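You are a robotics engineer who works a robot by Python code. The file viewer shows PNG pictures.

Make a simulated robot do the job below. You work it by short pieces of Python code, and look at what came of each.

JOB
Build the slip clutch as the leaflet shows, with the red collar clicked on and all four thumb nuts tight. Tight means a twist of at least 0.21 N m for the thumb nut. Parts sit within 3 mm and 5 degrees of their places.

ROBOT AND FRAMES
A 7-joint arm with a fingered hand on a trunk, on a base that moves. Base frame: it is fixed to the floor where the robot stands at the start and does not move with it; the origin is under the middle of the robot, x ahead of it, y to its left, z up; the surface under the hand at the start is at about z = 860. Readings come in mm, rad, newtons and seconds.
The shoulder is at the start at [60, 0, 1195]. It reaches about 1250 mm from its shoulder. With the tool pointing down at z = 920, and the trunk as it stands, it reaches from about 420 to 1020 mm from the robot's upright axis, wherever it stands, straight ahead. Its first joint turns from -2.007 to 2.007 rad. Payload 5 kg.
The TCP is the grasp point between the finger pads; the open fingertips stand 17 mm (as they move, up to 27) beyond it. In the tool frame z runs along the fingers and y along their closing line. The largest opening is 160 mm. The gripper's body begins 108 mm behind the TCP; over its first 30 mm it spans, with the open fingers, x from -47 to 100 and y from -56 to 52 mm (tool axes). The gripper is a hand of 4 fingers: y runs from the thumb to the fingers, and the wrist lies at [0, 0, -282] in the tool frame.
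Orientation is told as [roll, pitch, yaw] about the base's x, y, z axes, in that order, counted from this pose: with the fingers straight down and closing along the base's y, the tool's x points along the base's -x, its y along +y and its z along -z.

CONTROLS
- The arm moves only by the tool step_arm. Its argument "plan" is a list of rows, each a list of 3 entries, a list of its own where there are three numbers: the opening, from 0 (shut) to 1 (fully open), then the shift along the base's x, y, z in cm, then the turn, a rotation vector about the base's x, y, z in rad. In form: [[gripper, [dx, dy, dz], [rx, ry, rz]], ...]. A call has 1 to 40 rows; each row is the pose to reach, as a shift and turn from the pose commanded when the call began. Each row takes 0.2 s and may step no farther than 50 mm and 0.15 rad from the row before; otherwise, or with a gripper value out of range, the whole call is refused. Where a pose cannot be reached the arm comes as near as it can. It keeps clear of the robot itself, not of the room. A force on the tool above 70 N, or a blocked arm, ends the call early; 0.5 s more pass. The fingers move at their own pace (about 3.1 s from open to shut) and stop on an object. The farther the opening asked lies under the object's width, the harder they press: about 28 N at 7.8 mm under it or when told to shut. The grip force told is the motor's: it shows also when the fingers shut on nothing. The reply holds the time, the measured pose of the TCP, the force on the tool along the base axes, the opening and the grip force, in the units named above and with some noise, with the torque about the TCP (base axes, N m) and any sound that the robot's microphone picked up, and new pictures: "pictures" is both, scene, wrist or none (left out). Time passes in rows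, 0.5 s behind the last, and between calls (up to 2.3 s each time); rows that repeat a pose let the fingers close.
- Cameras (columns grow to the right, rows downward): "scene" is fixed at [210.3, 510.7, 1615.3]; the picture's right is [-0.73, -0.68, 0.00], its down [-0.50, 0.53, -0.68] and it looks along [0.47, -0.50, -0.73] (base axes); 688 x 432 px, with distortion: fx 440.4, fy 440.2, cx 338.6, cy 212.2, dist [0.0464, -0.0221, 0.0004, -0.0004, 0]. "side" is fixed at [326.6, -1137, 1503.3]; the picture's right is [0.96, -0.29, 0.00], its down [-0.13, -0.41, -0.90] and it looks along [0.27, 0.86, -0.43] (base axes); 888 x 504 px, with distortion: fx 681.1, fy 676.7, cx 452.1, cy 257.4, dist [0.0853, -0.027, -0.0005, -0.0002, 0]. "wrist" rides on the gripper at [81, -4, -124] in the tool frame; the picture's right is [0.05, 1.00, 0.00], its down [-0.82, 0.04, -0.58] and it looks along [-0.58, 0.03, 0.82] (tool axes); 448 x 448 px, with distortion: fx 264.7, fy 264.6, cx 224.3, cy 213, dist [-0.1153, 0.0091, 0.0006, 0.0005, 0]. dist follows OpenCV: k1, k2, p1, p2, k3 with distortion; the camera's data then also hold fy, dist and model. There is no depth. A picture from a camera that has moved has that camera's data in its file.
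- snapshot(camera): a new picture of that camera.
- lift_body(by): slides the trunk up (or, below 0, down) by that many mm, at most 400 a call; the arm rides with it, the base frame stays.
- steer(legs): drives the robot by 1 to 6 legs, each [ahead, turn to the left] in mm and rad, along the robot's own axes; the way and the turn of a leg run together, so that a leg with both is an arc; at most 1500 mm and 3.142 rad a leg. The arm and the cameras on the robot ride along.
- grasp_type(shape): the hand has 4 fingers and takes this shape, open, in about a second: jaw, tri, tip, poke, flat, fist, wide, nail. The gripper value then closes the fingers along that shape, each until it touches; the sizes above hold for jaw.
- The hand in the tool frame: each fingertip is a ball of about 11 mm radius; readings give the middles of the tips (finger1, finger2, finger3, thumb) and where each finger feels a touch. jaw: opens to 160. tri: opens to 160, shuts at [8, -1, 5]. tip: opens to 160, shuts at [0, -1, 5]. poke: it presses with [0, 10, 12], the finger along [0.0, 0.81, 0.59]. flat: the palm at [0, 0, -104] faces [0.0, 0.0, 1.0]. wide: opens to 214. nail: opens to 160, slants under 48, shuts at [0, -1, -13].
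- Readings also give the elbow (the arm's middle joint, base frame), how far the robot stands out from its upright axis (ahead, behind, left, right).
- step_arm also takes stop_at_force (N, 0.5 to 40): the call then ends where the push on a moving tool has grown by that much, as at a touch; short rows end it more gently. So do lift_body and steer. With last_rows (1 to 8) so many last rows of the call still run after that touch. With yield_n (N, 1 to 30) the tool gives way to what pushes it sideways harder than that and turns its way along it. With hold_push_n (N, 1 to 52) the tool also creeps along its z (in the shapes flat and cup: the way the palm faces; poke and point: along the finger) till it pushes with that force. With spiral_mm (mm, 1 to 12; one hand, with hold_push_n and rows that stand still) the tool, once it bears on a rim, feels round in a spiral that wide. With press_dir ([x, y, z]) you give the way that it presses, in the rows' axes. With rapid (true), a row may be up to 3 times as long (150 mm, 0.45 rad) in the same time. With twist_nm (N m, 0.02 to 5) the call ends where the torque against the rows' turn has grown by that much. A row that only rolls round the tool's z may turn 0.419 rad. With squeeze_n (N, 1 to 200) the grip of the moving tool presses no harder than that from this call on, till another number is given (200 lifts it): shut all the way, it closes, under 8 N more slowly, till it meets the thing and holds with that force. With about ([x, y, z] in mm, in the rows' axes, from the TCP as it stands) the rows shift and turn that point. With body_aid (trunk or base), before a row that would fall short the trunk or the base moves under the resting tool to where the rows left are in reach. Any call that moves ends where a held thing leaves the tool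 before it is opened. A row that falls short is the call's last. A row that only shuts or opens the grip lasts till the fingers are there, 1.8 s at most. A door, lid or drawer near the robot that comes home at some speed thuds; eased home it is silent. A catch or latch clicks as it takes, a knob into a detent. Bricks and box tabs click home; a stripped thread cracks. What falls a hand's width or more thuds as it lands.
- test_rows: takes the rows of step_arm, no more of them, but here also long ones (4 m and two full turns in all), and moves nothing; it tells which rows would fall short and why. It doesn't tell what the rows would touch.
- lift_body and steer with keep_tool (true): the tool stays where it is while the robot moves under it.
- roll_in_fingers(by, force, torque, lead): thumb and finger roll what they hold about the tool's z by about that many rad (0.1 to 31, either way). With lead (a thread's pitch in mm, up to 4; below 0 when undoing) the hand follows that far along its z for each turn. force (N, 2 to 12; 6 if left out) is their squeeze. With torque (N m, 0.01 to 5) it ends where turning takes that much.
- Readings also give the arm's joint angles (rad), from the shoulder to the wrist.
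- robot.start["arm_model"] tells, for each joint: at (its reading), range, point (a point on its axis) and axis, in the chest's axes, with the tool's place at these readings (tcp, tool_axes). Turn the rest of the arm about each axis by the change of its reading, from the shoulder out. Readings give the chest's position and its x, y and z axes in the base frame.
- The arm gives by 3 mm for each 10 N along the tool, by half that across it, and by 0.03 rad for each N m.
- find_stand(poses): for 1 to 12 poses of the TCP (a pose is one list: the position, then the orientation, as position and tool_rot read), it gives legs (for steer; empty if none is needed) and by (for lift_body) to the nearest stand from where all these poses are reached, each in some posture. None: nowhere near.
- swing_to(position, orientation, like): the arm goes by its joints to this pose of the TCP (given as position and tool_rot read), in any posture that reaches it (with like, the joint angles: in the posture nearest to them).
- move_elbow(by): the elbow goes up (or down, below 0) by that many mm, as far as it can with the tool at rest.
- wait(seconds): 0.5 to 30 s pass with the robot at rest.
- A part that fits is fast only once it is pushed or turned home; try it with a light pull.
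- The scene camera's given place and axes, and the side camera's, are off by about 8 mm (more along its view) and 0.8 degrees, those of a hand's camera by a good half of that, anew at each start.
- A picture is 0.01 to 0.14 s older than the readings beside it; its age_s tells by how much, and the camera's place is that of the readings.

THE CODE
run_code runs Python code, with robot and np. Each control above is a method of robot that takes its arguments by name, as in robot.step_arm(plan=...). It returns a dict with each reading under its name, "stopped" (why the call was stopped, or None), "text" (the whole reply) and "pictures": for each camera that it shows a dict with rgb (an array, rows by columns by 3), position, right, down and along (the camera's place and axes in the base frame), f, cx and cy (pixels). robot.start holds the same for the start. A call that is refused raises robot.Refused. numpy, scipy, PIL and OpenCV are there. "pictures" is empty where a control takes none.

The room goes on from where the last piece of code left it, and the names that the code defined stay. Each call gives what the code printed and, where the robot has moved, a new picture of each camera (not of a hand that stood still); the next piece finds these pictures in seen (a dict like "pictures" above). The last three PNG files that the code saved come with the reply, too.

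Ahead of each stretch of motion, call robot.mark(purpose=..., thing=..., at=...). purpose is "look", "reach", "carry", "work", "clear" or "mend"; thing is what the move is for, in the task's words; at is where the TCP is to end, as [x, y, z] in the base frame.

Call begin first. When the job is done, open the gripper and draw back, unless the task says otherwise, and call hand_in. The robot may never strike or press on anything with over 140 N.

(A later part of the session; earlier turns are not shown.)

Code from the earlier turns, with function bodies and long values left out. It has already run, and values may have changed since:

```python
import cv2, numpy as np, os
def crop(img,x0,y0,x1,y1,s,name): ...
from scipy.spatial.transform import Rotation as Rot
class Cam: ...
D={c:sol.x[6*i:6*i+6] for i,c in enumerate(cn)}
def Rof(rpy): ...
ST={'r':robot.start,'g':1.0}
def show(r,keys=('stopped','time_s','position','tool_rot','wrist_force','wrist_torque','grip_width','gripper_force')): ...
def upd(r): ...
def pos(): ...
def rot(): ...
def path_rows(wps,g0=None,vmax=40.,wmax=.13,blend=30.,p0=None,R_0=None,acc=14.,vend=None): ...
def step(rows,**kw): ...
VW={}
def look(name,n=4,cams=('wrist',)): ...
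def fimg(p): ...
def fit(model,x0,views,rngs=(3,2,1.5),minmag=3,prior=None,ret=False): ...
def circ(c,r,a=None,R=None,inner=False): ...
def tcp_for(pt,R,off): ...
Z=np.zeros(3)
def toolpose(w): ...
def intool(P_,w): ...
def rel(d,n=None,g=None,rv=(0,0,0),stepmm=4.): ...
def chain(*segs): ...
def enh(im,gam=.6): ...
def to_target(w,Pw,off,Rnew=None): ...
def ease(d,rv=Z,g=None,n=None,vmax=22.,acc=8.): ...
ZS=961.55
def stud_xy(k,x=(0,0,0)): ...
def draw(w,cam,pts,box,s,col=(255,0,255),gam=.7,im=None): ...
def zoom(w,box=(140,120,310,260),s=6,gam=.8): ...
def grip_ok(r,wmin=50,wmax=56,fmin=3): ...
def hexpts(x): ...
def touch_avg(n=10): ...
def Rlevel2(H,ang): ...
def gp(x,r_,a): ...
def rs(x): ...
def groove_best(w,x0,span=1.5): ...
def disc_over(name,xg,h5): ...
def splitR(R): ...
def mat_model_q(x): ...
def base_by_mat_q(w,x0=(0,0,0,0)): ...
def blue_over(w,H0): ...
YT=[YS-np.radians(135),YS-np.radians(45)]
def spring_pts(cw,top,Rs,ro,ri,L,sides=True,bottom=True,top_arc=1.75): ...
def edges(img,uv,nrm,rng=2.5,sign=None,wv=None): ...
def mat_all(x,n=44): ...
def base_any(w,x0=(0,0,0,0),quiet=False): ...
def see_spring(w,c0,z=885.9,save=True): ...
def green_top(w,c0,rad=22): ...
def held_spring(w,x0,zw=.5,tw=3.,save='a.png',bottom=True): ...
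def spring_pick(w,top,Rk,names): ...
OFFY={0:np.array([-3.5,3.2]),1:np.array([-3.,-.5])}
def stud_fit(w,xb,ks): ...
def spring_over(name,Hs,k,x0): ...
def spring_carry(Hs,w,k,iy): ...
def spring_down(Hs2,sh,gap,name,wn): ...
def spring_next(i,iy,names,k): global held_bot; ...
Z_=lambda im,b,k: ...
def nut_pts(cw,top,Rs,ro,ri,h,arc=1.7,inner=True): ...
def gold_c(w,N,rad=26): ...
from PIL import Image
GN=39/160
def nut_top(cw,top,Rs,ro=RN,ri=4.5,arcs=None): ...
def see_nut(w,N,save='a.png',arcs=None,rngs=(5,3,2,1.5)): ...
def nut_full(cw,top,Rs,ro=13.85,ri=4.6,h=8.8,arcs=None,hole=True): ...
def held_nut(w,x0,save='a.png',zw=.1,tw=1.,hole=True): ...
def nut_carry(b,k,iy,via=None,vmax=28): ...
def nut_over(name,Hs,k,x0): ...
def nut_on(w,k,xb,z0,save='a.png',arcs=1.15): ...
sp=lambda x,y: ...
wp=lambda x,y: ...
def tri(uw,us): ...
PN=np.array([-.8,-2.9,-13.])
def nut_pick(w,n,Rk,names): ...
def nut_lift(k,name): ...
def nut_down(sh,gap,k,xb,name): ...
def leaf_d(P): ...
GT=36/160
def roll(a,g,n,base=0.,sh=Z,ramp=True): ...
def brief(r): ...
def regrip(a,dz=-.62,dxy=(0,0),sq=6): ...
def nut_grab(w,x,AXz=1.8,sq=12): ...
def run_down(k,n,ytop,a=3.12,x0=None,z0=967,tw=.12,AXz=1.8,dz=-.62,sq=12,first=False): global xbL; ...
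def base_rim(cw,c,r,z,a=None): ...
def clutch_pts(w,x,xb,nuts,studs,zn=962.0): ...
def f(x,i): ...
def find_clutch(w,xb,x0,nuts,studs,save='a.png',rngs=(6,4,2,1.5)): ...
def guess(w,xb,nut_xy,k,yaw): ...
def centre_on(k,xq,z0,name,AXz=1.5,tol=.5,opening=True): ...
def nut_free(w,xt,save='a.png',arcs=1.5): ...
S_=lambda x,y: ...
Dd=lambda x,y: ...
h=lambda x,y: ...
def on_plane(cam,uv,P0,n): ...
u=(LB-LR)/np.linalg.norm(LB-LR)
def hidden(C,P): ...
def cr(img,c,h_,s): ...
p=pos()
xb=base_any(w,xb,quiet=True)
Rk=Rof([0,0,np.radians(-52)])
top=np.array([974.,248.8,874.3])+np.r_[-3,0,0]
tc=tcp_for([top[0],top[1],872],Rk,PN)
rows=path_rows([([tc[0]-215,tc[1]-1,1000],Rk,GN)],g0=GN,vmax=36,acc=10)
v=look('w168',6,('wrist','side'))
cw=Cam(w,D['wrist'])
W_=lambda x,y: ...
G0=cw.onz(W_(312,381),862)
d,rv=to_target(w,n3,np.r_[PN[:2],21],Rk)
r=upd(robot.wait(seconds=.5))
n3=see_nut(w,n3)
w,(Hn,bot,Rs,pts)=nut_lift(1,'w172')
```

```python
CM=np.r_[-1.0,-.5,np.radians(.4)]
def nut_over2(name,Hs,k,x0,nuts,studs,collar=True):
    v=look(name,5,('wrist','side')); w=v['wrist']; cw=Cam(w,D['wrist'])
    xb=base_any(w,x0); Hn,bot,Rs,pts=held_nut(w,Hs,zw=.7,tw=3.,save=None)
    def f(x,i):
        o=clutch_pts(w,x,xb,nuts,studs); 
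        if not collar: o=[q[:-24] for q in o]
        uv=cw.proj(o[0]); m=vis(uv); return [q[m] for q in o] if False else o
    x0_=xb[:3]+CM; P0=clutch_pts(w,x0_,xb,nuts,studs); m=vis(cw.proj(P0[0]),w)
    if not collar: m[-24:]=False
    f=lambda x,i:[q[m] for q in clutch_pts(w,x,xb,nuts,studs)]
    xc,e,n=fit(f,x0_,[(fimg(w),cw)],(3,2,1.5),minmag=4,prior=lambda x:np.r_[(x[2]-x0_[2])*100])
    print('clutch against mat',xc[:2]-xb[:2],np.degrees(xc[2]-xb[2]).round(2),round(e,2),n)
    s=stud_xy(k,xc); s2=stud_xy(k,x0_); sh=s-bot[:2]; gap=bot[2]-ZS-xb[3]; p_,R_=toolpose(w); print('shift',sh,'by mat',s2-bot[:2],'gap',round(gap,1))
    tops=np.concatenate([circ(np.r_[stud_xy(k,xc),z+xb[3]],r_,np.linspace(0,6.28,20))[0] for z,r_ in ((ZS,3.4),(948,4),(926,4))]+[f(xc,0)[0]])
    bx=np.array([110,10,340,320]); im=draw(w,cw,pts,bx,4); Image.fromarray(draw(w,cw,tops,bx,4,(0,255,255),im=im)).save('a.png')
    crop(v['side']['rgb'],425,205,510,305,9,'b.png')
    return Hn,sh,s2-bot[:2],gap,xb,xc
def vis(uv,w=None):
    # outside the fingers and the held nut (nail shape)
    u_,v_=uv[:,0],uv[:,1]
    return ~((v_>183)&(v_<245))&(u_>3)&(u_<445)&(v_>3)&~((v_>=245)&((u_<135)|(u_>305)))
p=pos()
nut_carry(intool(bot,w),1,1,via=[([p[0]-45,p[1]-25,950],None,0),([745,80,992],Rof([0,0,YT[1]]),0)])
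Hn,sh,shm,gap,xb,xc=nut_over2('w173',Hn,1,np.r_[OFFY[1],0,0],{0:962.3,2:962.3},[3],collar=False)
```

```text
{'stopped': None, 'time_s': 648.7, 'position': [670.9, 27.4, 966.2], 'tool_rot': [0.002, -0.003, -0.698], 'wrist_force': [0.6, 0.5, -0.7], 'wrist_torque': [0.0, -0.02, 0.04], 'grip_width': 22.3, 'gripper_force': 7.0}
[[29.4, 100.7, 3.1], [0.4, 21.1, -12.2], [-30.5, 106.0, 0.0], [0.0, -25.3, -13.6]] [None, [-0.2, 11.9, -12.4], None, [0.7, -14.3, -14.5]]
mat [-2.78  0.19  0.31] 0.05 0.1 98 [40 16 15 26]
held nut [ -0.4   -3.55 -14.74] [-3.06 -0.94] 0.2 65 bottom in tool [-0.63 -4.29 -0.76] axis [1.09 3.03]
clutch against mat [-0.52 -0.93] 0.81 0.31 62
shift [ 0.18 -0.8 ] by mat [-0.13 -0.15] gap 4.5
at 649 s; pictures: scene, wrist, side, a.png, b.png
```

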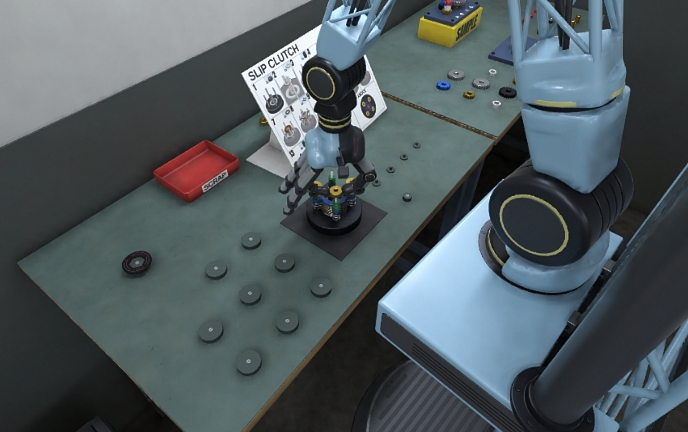

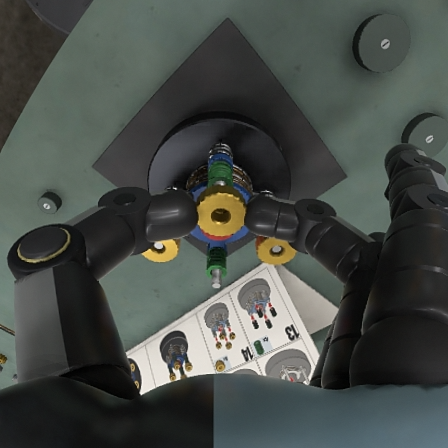

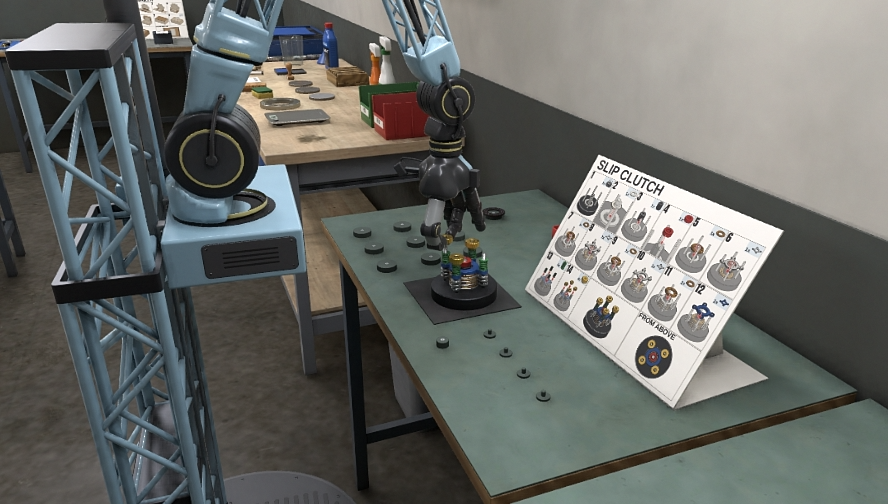

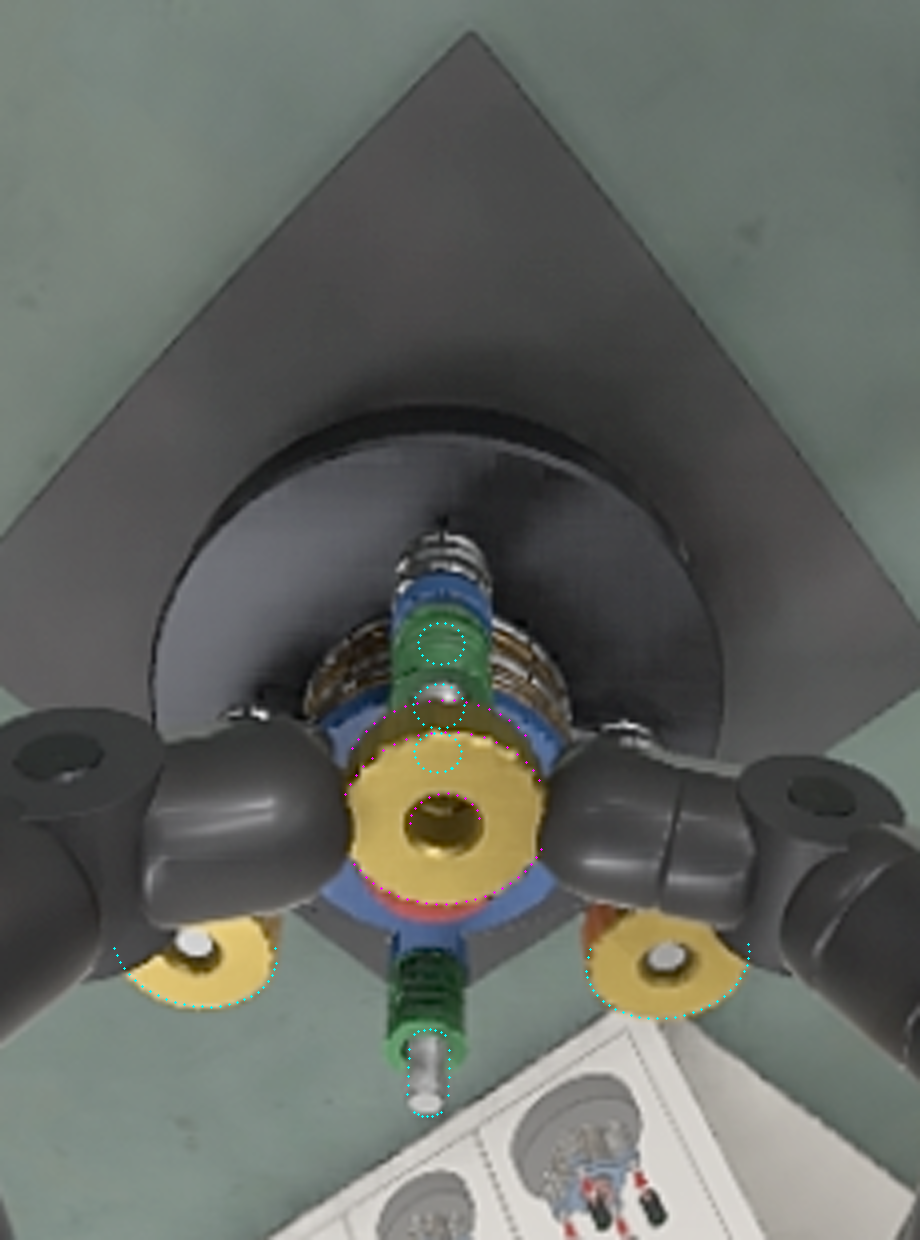

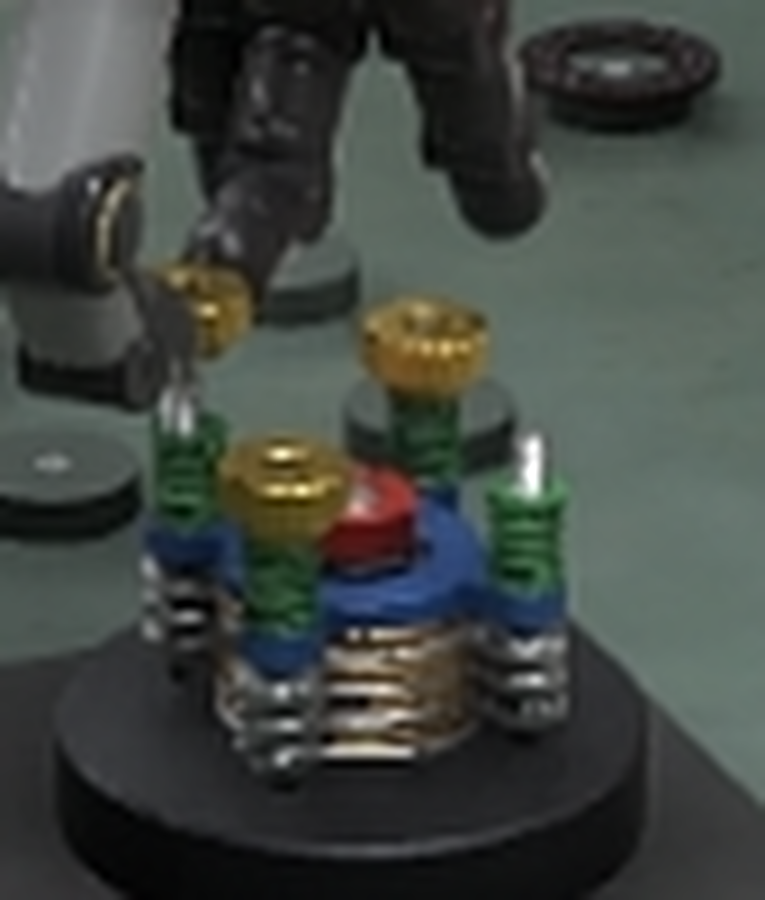

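```python
v=look('w173s',12,('side',)); sv=v['side']; cs_=Cam(sv,D['side']); w=VW['w173']['wrist']; p_,R_=toolpose(w)
I3=np.eye(3)
def nutc(top): return np.r_[circ(top,13.85)[0][::2],circ(top-[0,0,8.3],13.85)[0][::2]]
ref=[np.r_[stud_xy(k,xc),962.3+xb[3]] for k in (0,2)]
held=p_+R_@Hn[:3]
P=np.concatenate([nutc(t) for t in ref+[held]]+[circ(np.r_[stud_xy(k,xc),z],4)[0][::4] for k in (1,3) for z in (961.5,950)])
bx=np.array([432,225,495,275]); s=18
im=cv2.resize(enh(sv['rgb'],.8)[bx[1]:bx[3],bx[0]:bx[2]],None,fx=s,fy=s,interpolation=cv2.INTER_CUBIC)
off2=np.array([425+(425+.5)/9-.5,205+(325+.5)/9-.5])-cs_.proj(ref[0][None])[0]; print(off2)
for q in (cs_.proj(P)+off2-bx[:2]+.5)*s-.5: cv2.circle(im,(int(round(q[0])),int(round(q[1]))),2,(255,0,255),-1)
Image.fromarray(im).save('d.png')
```

```text
[ 1.13 -0.41]
at 649 s; pictures: d.png
```

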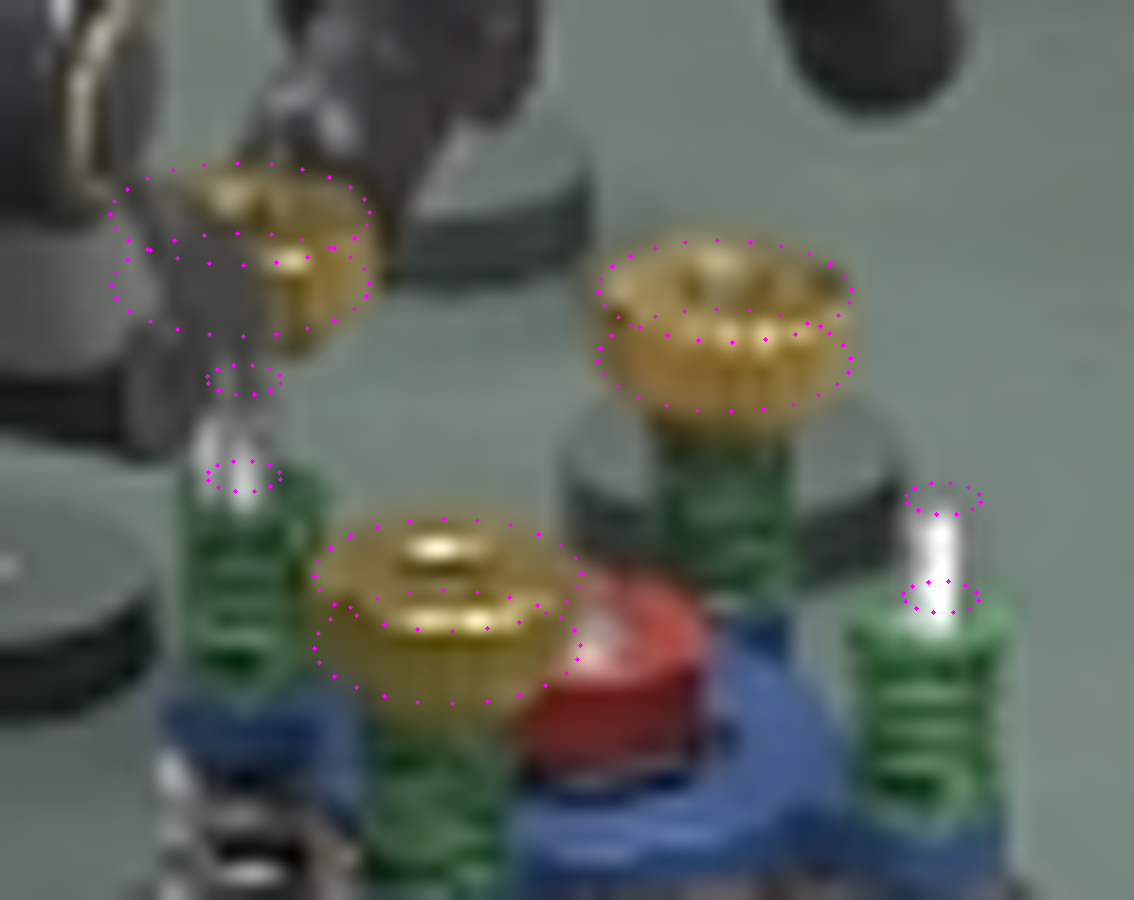

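```python
def nut_down2(sh,gap,k,xb,name,nuts,studs):
    rows=chain(rel(np.r_[sh,-(gap-1.8)],2),rel([0,0,-9.5],6))
    r=step(rows,stop_at_force=3); show(r); print(r['fingertips'],r.get('touch'),r.get('heard'))
    v=look(name,5,('wrist','side')); w=v['wrist']; xb=base_any(w,xb)
    x,bot,Rs,pts=held_nut(w,np.r_[-1,-3.8,-15.,0,0],zw=.5,tw=1.); print('nut top',round(bot[2]+14-xb[3],1),'off',bot[:2]-stud_xy(k,xb[:3]+CM))
    crop(v['side']['rgb'],425,205,510,305,9,'b.png'); return xb
xb=nut_down2(np.array([-.5,-.4]),gap,1,xb,'w174',{0:962.3,2:962.3},[3])
```

```text
{'stopped': "stopped in row 8: the force on the tool changed by as much as was asked; the commanded pose now lies on the row's line, as far along as the tool got", 'time_s': 651.0, 'position': [670.4, 24.9, 954.8], 'tool_rot': [0.002, -0.002, -0.698], 'wrist_force': [0.9, -0.8, -1.3], 'wrist_torque': [0.03, 0.01, -0.02], 'grip_width': 22.3, 'gripper_force': 6.9}
[[29.4, 100.7, 3.1], [0.4, 21.1, -12.2], [-30.5, 106.0, 0.0], [0.0, -25.3, -13.6]] [None, [-1.3, 12.0, -12.2], None, [0.8, -15.5, -13.6]] None
mat [-2.77  0.23  0.18] 0.03 0.1 109 [42 21 17 29]
held nut [ -0.3   -3.81 -14.87] [-1.75  0.76] 0.23 71 bottom in tool [-0.12 -4.24 -0.88] axis [1.58 0.93]
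nut top 968.1 off [-0.21  0.  ]
at 651 s; pictures: scene, wrist, side, a.png, b.png
```

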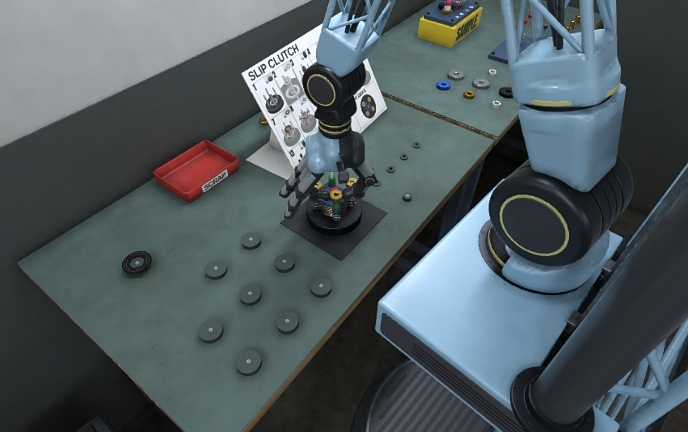

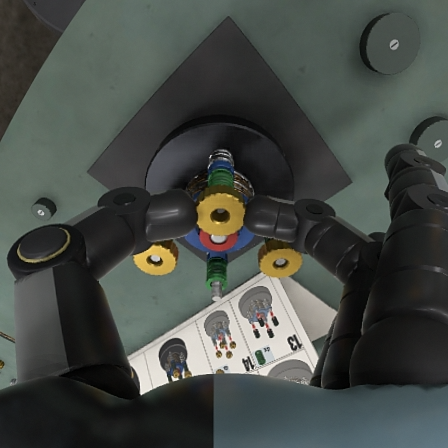

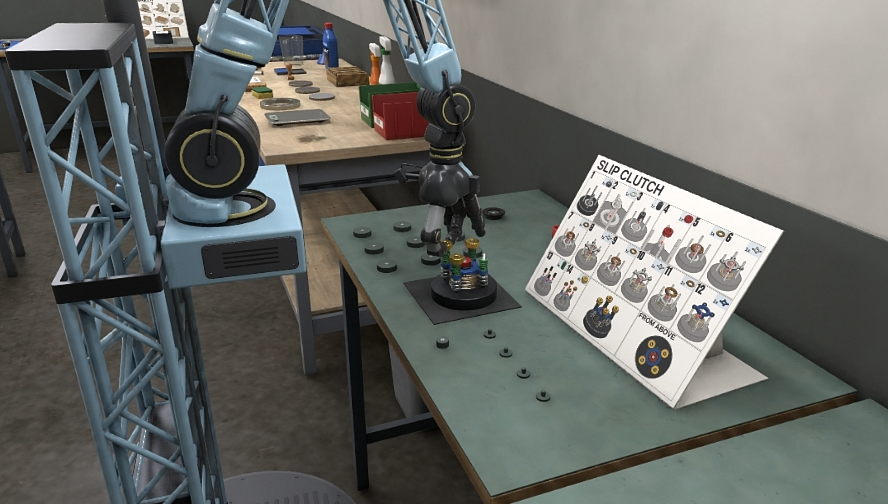

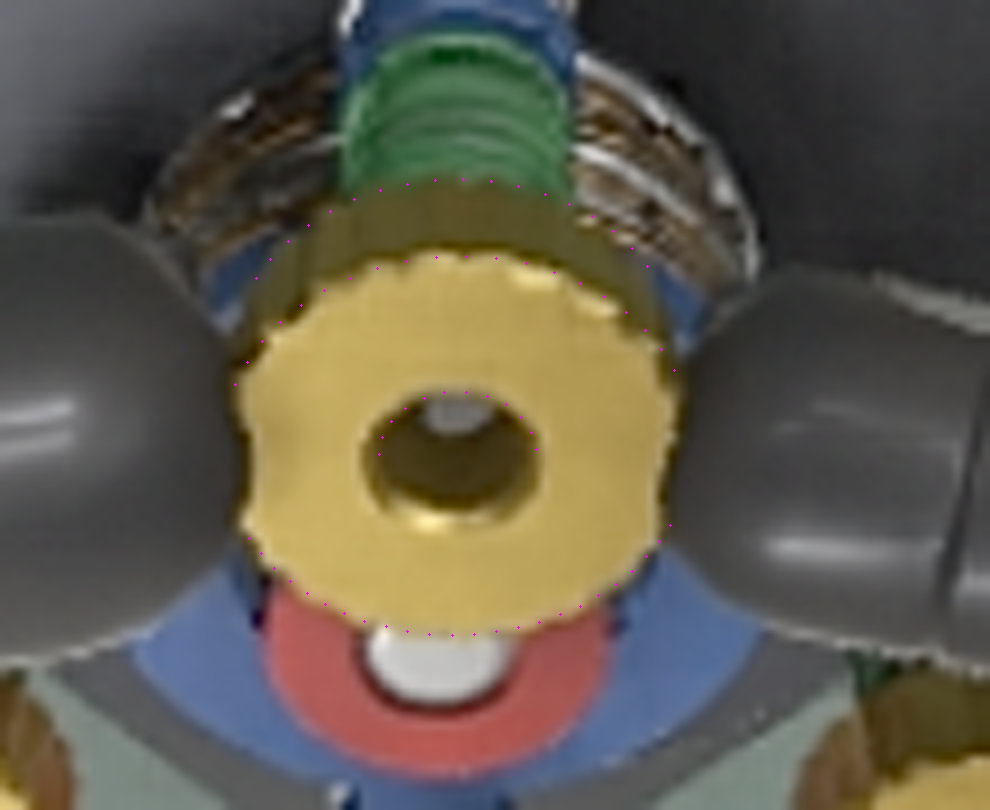

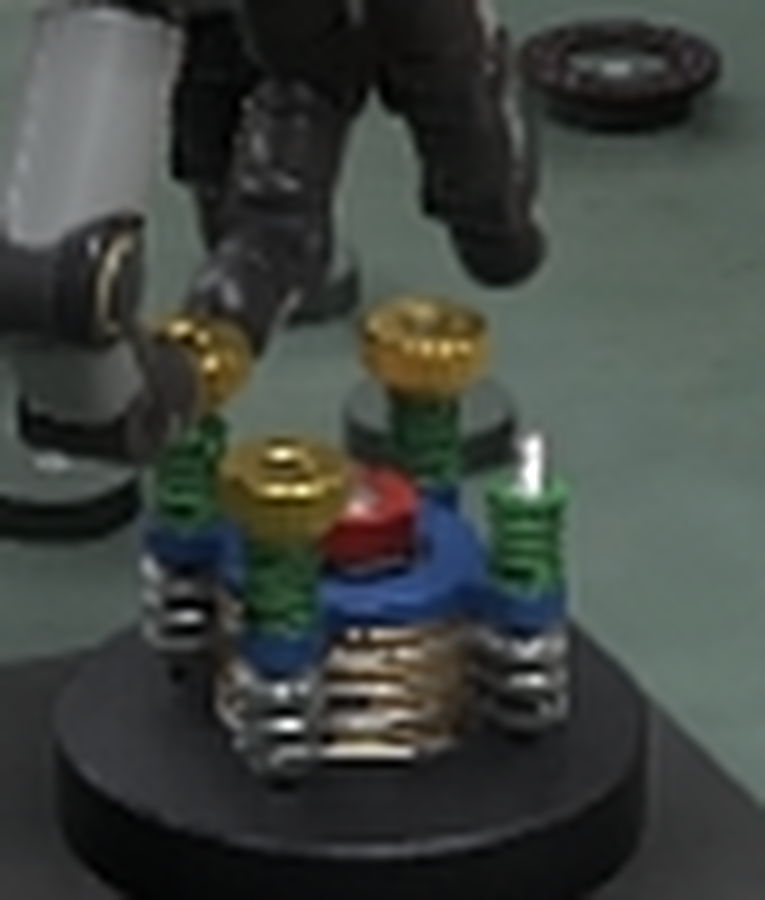

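```python
p=pos(); Y4=np.radians(5.2); R4=Rof([0,0,Y4]); N4=np.array([1103.,-133.5,874.3])
robot.mark(purpose='clear',thing='thumb nut',at=[p[0],p[1],990])
r=step([[34/160,Z,Z],[GN,[0,0,.4],Z]]); brief(r); p=pos()
robot.mark(purpose='reach',thing='thumb nut',at=[1103,-131,859])
wps=[([p[0],p[1],1000],None,GN),([830,175,985],R4,GN),([1050,165,925],R4,GN),([1080,5,915],R4,GN)]
rows=path_rows(wps,blend=45,vmax=40,acc=10); print(len(rows))
# clearance of hand points to the leaflet, its stand and the wall along the rows
HANDP=np.array([[100,-18,-125],[100,10,-125],[92,-4,-105],[85,-4,-145],[0,-88,-56],[14,-73,-56],[-14,-73,-56],[0,-66,-18],[-50,0,-130],[-41,124,-14],[41,124,-14],[0,135,-14],[-43,77,-65],[0,-56,-130],[47,-40,-130],[42,0,-282],[-42,0,-282],[0,-45,-282]],float)
nW=np.array([np.cos(Y4),np.sin(Y4),0]); nS=np.array([.988,.155,0])
def wall_d(P): return (np.array([1155.8,-133.5,0])-P)@nW
def stand_d(P):
    q=P-np.array([1012.75,-76.1,862]); a=(q@nS+.24*q[:,2])*.972; b=np.maximum(q@u,0); return np.where(P[:,2]<1085,np.hypot(np.maximum(a,0),b),999)
def clear_rows(rows):
    p0=pos(); R_0=rot(); out=[]
    for g,a,b in rows:
        P=p0+np.array(a)*10+HANDP@(Rot.from_rotvec(b).as_matrix()@R_0).T; out.append([leaf_d(P).min(),stand_d(P).min(),wall_d(P).min()])
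    return np.min(out,0).round(1)
print('leaflet, stand, wall',clear_rows(rows))
t=robot.test_rows(plan=[[float(g),[float(x) for x in a],[float(x) for x in b]] for g,a,b in rows]); print(t['text'])
assert clear_rows(rows).min()>10 and 'every row' in t['text']
r=step(rows); brief(r); print(r['elbow'],r['joint angles'],r['chest position'])
v=look('w175',6,('wrist','side','scene')); w=v['wrist']; Image.fromarray(zoom(w,(0,0,448,448),2.5,.7)).save('d.png'); crop(enh(v['side']['rgb'],.8),520,20,760,260,5,'e.png')
```

```text
None 652.9 [669.3, 25.5, 958.0] yaw -40.0 F [0.4, 0.2, 0.3] Tz -0.03 w 37.6 0.1 None
20
leaflet, stand, wall [47.  61.6 12.9]
every row is in reach
fingertips at the last pose, as now bent (base frame): [[1040.0, 126.0, 930.0], [1078.0, 35.0, 927.0], [1100.0, 131.0, 931.0], [1083.0, -27.0, 930.0]]
None 657.4 [1080.5, 4.3, 917.8] yaw 5.0 F [0.6, -0.2, -0.5] Tz 0.0 w 37.5 0.1 None
[701.8, -67.6, 1458.0] [0.183, 0.941, 0.321, 1.361, -0.333, 0.894, -1.438] [219.3, -0.6, 1193.6]
at 657 s; pictures: scene, wrist, side, d.png, e.png
```

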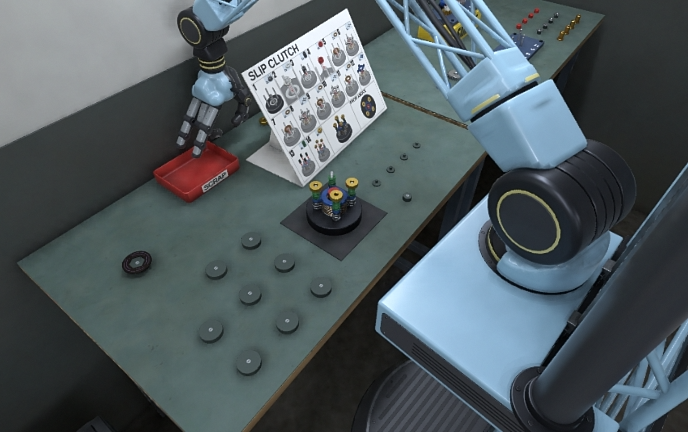

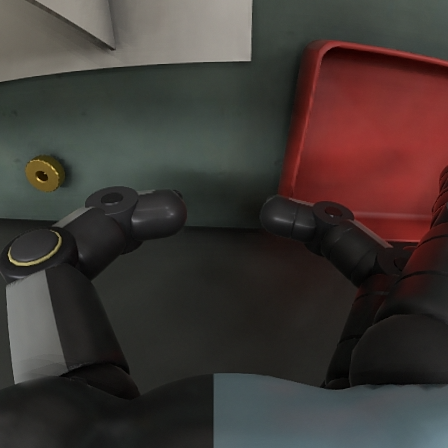

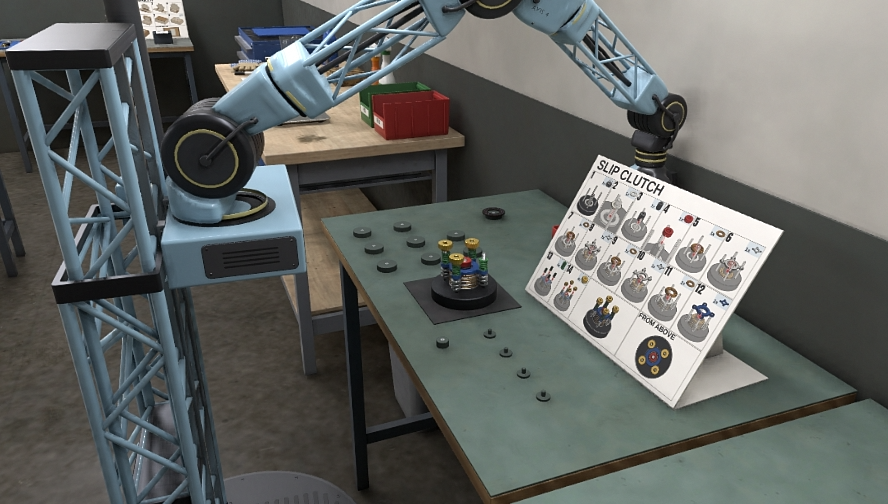

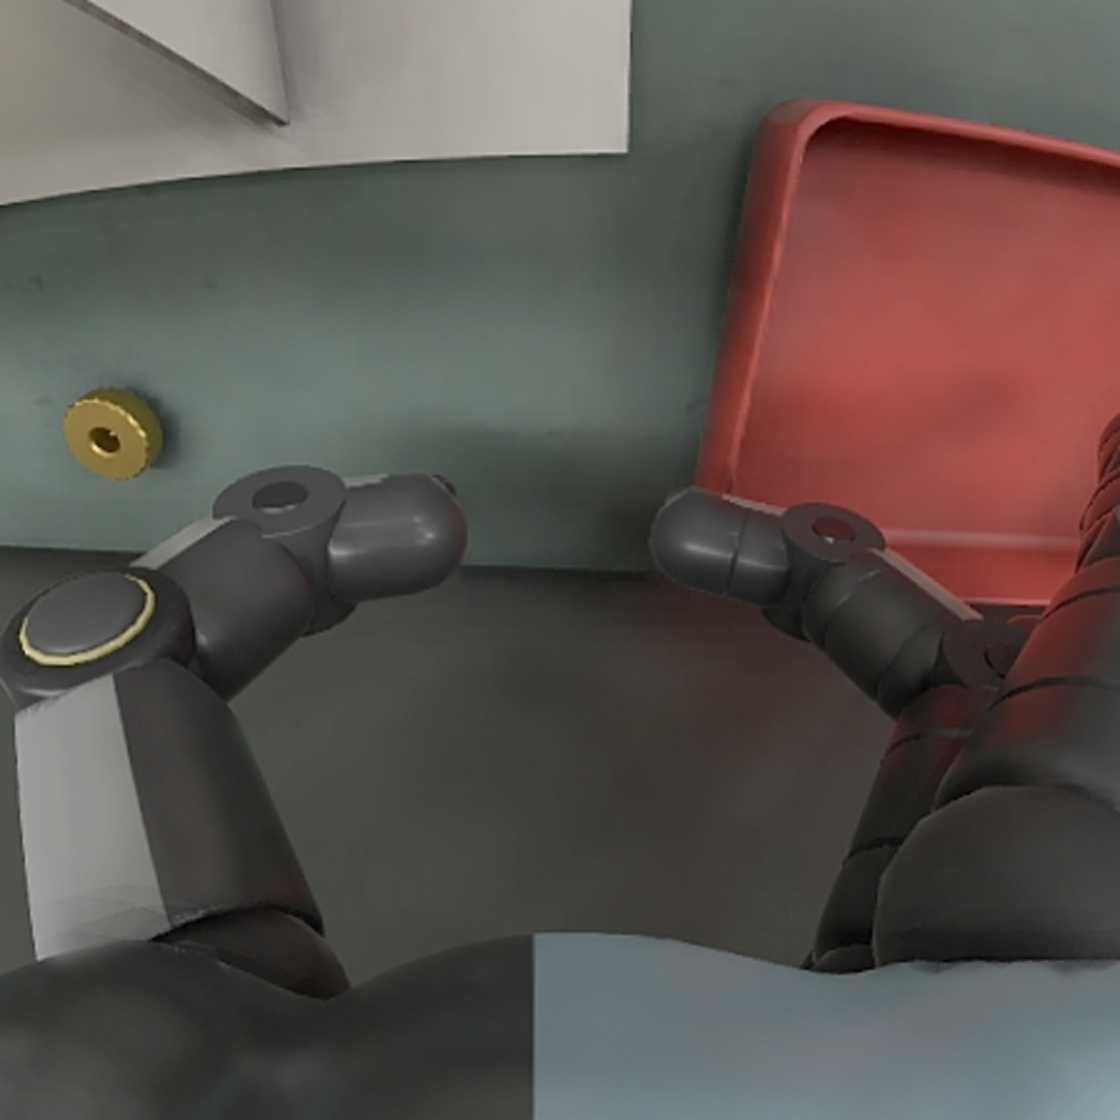

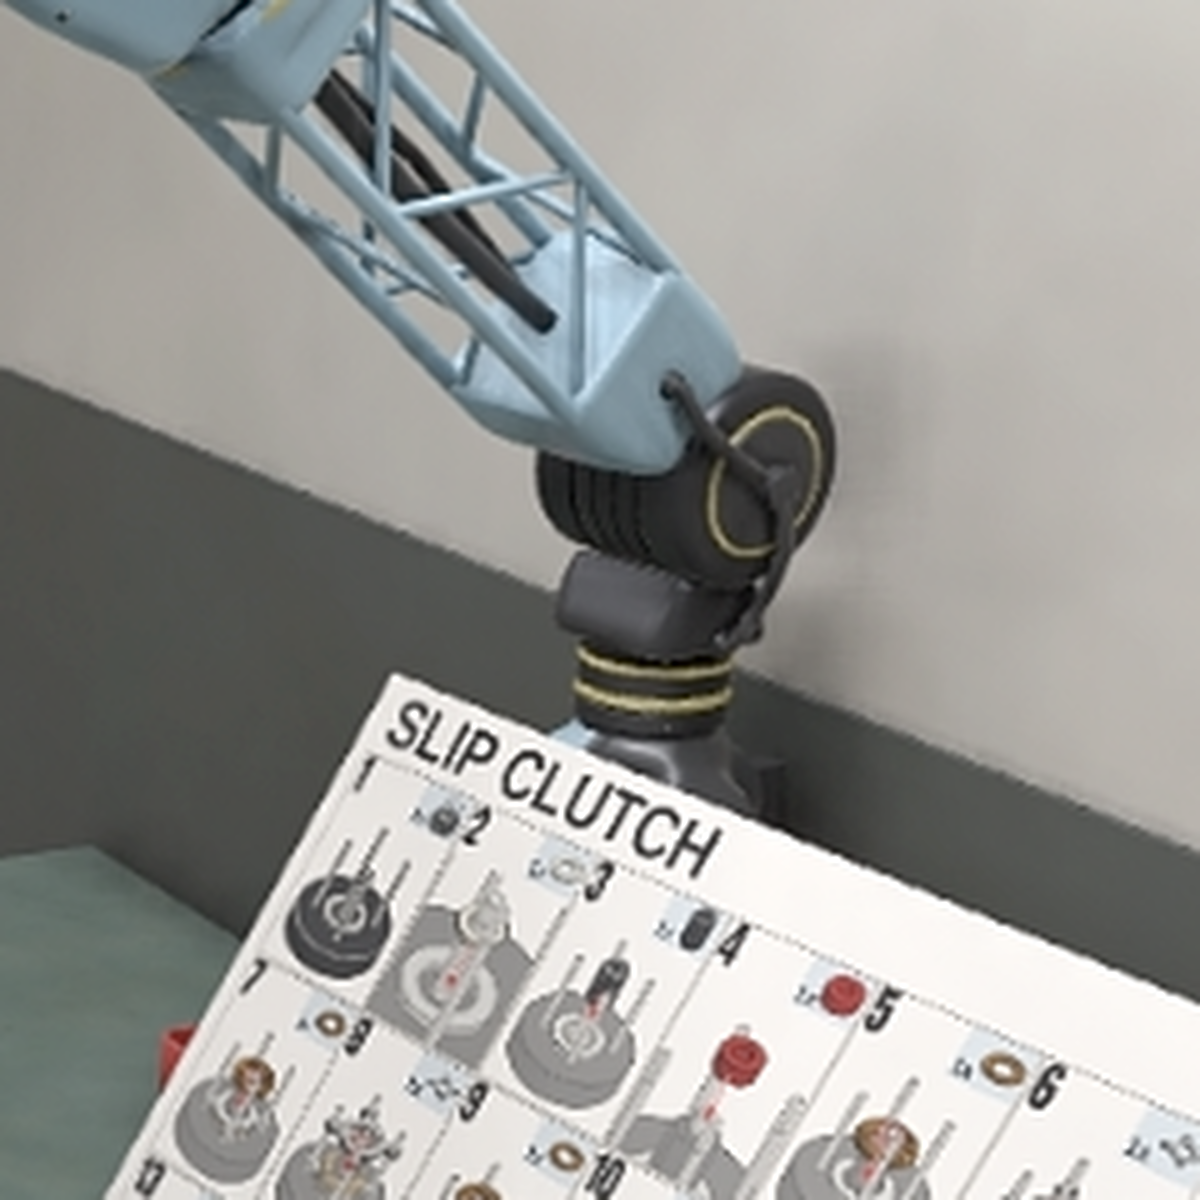

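```python
cw=Cam(w,D['wrist']); Q_=lambda x,y:np.array([(x+.5)/2.5-.5,(y+.5)/2.5-.5])
n4=see_nut(w,cw.onz(Q_(107,438),874.3),None)
G0=cw.onz(Q_(284,123),862); G1=on_plane(cw,Q_(90,0),G0,u); print('gusset',G0,G1,(G0-G1)@nS/(G1[2]-G0[2]))
E=[cw.onz(Q_(*q),860.3) for q in((5,546),(140,556),(470,567),(650,572))]; print(np.round(E,1),[round((e-n4)@nW,1) for e in E])
R4t=Rof([0,-.035,Y4]); print(R4t[:,2])
tc=pos()+to_target(w,n4,np.r_[PN[:2],-15.3],R4t)[0]; print('pinch at',tc)
wps=[([tc[0]-6,tc[1]+45,921],R4t,GN),([tc[0]-1.5,tc[1]+4,912],R4t,GN),(tc+[-1,0,37],R4t,GN)]
rows=path_rows(wps,blend=15,vmax=20,acc=7); print(len(rows))
def clear_rows(rows):
    p0=pos(); R_0=rot(); out=[]
    for g,a,b in rows:
        P=p0+np.array(a)*10+HANDP@(Rot.from_rotvec(b).as_matrix()@R_0).T; q=P-G0
        a_=np.maximum((q@nS+.25*q[:,2])*.97,0); gd=np.where(P[:,2]<1090,np.hypot(a_,q@u),999)
        out.append([leaf_d(P).min(),gd.min(),wall_d(P).min()])
    return np.min(out,0).round(1)
print('leaflet, gusset, wall',clear_rows(rows),clear_rows([[0,(tc-pos())/10,rows[-1][2]]]))
t=robot.test_rows(plan=[[float(g),[float(x) for x in a],[float(x) for x in b]] for g,a,b in rows]); print(t['text'])
```

```text
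nut [1104.54 -134.28   13.79    4.53] 0.14 62 in tool [ -11.45 -140.05   42.19]
gusset [1014.88  -75.88  862.  ] [992.96 -79.29 934.04] 0.30794237455140566
[[1164.5 -200.4  860.3]
 [1161.2 -143.3  860.3]
 [1149.   -20.9  860.3]
 [1142.6   42.9  860.3]] [np.float64(53.7), np.float64(55.6), np.float64(54.6), np.float64(54.0)]
[ 0.03  0.   -1.  ]
pinch at [1103.42 -131.32  860.08]
10
leaflet, gusset, wall [46.6 20.   7.5] [63.2 52.   6.5]
every row is in reach
fingertips at the last pose, as now bent (base frame): [[1061.0, -10.0, 909.0], [1099.0, -100.0, 906.0], [1121.0, -4.0, 911.0], [1105.0, -162.0, 909.0]]
at 657 s; pictures: scene, wrist, side
```

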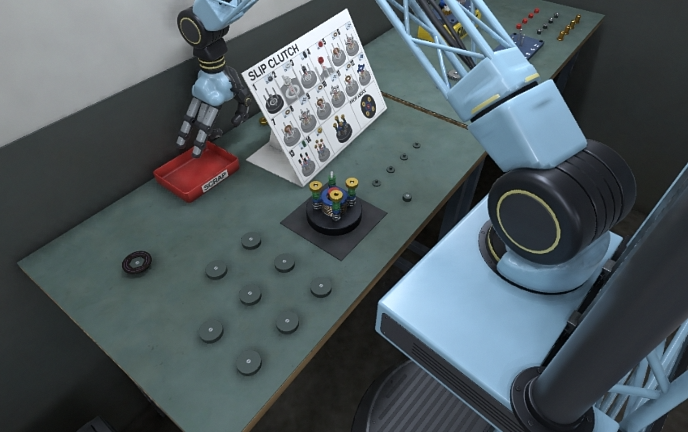

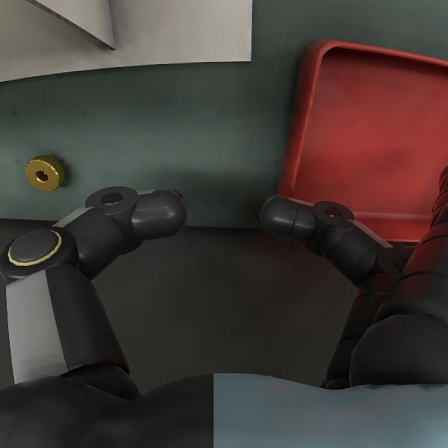

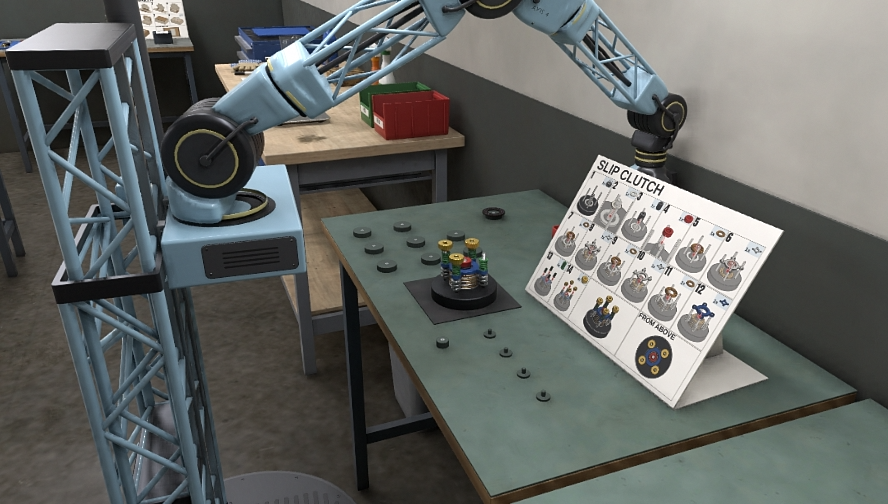

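```python
r=step(rows,stop_at_force=6); brief(r); print(r['elbow'],r['joint angles'])
v=look('w176',5,('wrist','side')); w=v['wrist']; n4=see_nut(w,gold_c(w,n4)); crop(enh(v['side']['rgb'],.8),560,50,780,250,5,'e.png')
def fore_clear(r,dz=0):
    Wr=np.array(r['position'])+Rof(r['tool_rot'])@np.array([0,0,-282.])+[0,0,dz]; E_=np.array(r['elbow'])+[0,0,dz*.4]
    P=np.array([Wr+(E_-Wr)*t for t in np.linspace(0,1,60)]); return leaf_d(P).min()
print('forearm axis to leaflet',fore_clear(r),fore_clear(r,-38))
```

```text
None 663.8 [1103.3, -129.4, 896.1] yaw 5.0 F [0.6, -0.1, 1.7] Tz 0.02 w 37.5 0.0 None
[701.7, -137.9, 1422.8] [0.337, 1.007, 0.321, 1.272, -0.346, 0.88, -1.607]
nut [1103.34 -132.1    13.77    4.59] 0.16 64 in tool [ 0.88 -2.59 20.02]
forearm axis to leaflet 101.6816717266097 72.69360512605627
at 664 s; pictures: scene, wrist, side, a.png, e.png
```

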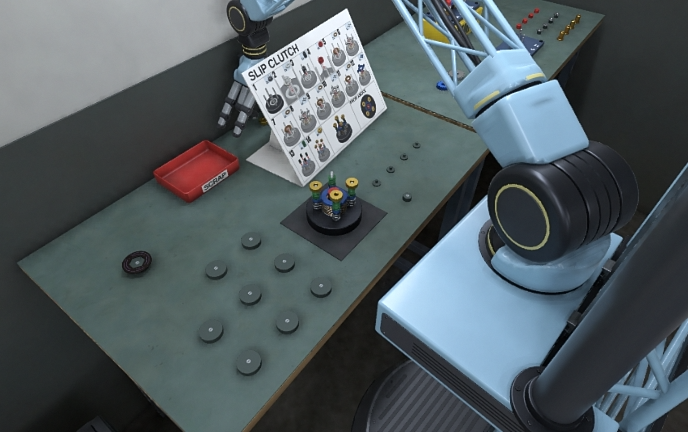

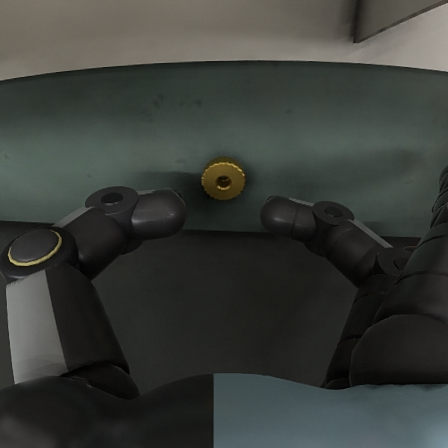

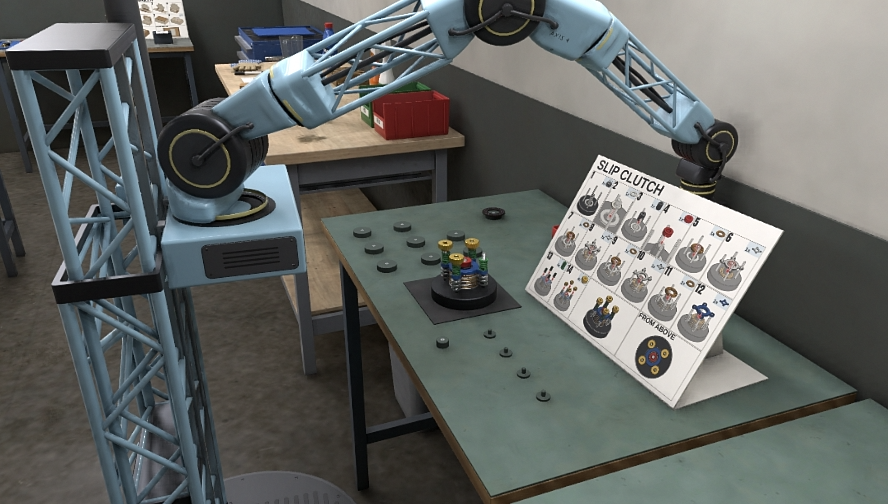

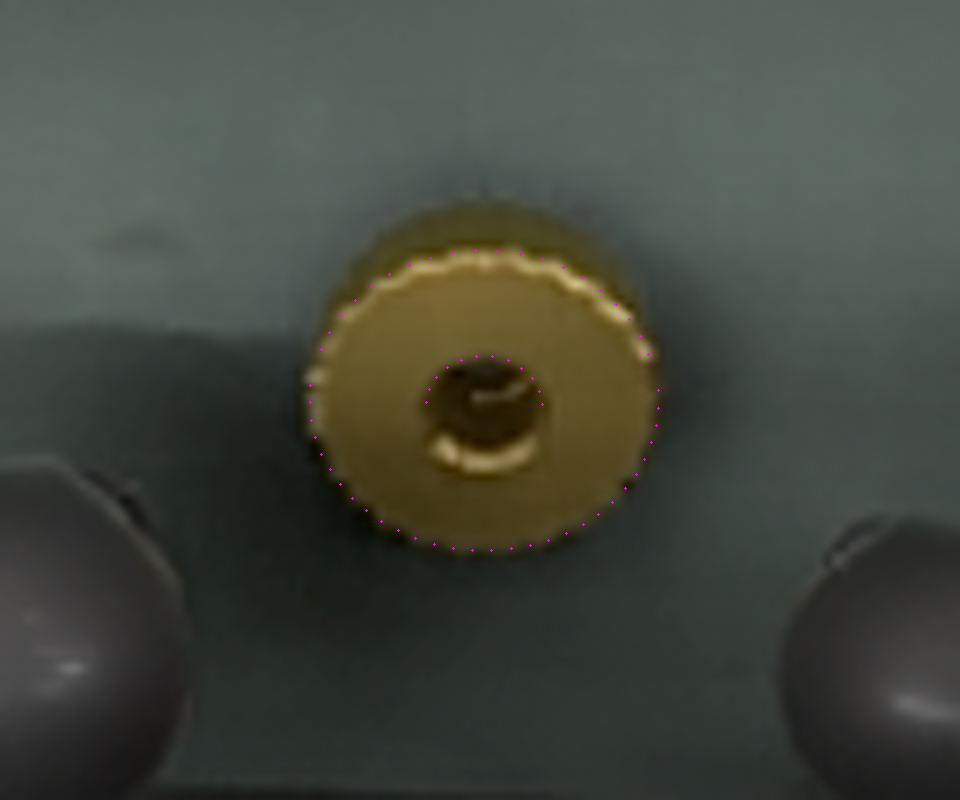

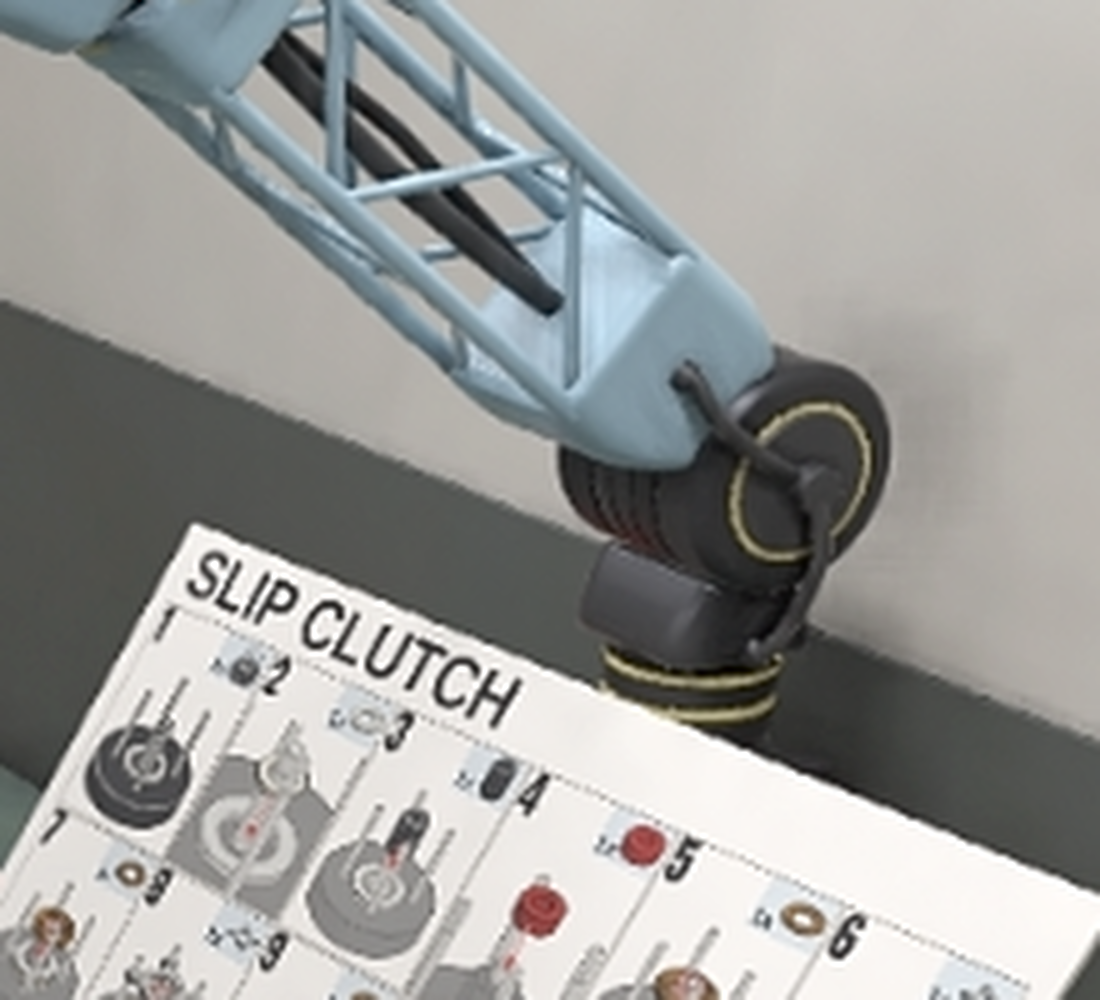

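```python
def nut_pick(w,n,Rk,names):
    d,rv=to_target(w,n,np.r_[PN[:2],-11.0],Rk); print('move',d)
    r=step(ease(d,rv,acc=6,vmax=12),stop_at_force=4); show(r); assert not r['stopped']
    w=look(names[0],4,('wrist',))['wrist']; nb=see_nut(w,n,None)
    p_,R_=toolpose(w); e=intool(nb,w)-PN; dn=e[2]+2.5; e[2]=0; assert np.abs(e).max()<3.5
    d=R_@e if (abs(e[0])>.5 or abs(e[1])>1.2) else np.zeros(3)
    dn=np.clip(dn-1,2,5)
    r=step([[GN,np.r_[d[:2],-dn*t]/10,Z] for t in (.5,1,1,1)],hold_push_n=3); show(r); print(r.get('touch'))
    r=step([[0,Z,Z]]*4,hold_push_n=3,squeeze_n=7); show(r); print(r['fingertips'],r.get('touch'))
    w=look(names[1],4,('wrist',))['wrist']; nc=see_nut(w,nb,'b.png',arcs=1.1); grip_ok(r,19,26)
    assert abs(intool(nc,w)[0]+1.3)<2.2
    return w
w=nut_pick(w,n4,R4t,['w177','w178'])
w,(Hn,bot,Rs,pts)=nut_lift(3,'w179')
```

```text
move [ -0.62   0.21 -31.06]
{'stopped': None, 'time_s': 665.5, 'position': [1103.0, -130.4, 864.5], 'tool_rot': [-0.003, -0.033, 0.088], 'wrist_force': [1.0, -0.1, -0.7], 'wrist_torque': [0.04, 0.01, -0.01], 'grip_width': 37.5, 'gripper_force': 0.0}
nut [1104.43 -134.43   13.7     4.52] 0.14 60 in tool [ -0.31  -3.24 -11.9 ]
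{'stopped': None, 'time_s': 666.6, 'position': [1103.3, -128.6, 858.9], 'tool_rot': [-0.003, -0.033, 0.088], 'wrist_force': [-0.3, 0.0, 2.3], 'wrist_torque': [0.01, 0.04, 0.0], 'grip_width': 38.1, 'gripper_force': 0.0}
[None, [5.8, 22.9, -0.8], None, None]
{'stopped': None, 'time_s': 668.0, 'position': [1103.0, -128.7, 858.5], 'tool_rot': [0.001, -0.034, 0.1], 'wrist_force': [-0.1, 2.5, 3.7], 'wrist_torque': [0.36, 0.07, -0.02], 'grip_width': 25.0, 'gripper_force': 7.6}
[[29.7, 120.0, -11.0], [-0.1, 21.2, -12.5], [-29.7, 118.4, -9.8], [0.2, -26.2, -15.0]] [[31.0, 120.0, -2.8], [0.9, 12.1, -12.9], [-29.8, 119.2, -0.1], [-1.3, -15.0, -15.0]]
nut [1103.51 -132.29   13.91    2.61] 0.18 53 in tool [ -2.31  -3.43 -16.22]
{'stopped': None, 'time_s': 669.2, 'position': [1103.0, -129.6, 886.9], 'tool_rot': [-0.003, -0.034, 0.098], 'wrist_force': [-0.1, -0.6, -0.3], 'wrist_torque': [0.01, 0.02, 0.01], 'grip_width': 22.1, 'gripper_force': 7.4}
[[29.6, 94.8, 5.2], [0.1, 21.4, -11.6], [-30.2, 100.3, 1.8], [-0.2, -24.9, -13.9]] [None, [1.6, 12.5, -12.2], None, [-1.0, -14.5, -14.2]]
held nut [ -1.76  -3.36 -16.04] [-0.65  2.64] 0.2 76 bottom in tool [-1.12 -3.52 -2.05] axis [0.54 0.87]
at 669 s; pictures: scene, wrist, side, b.png, a.png
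```

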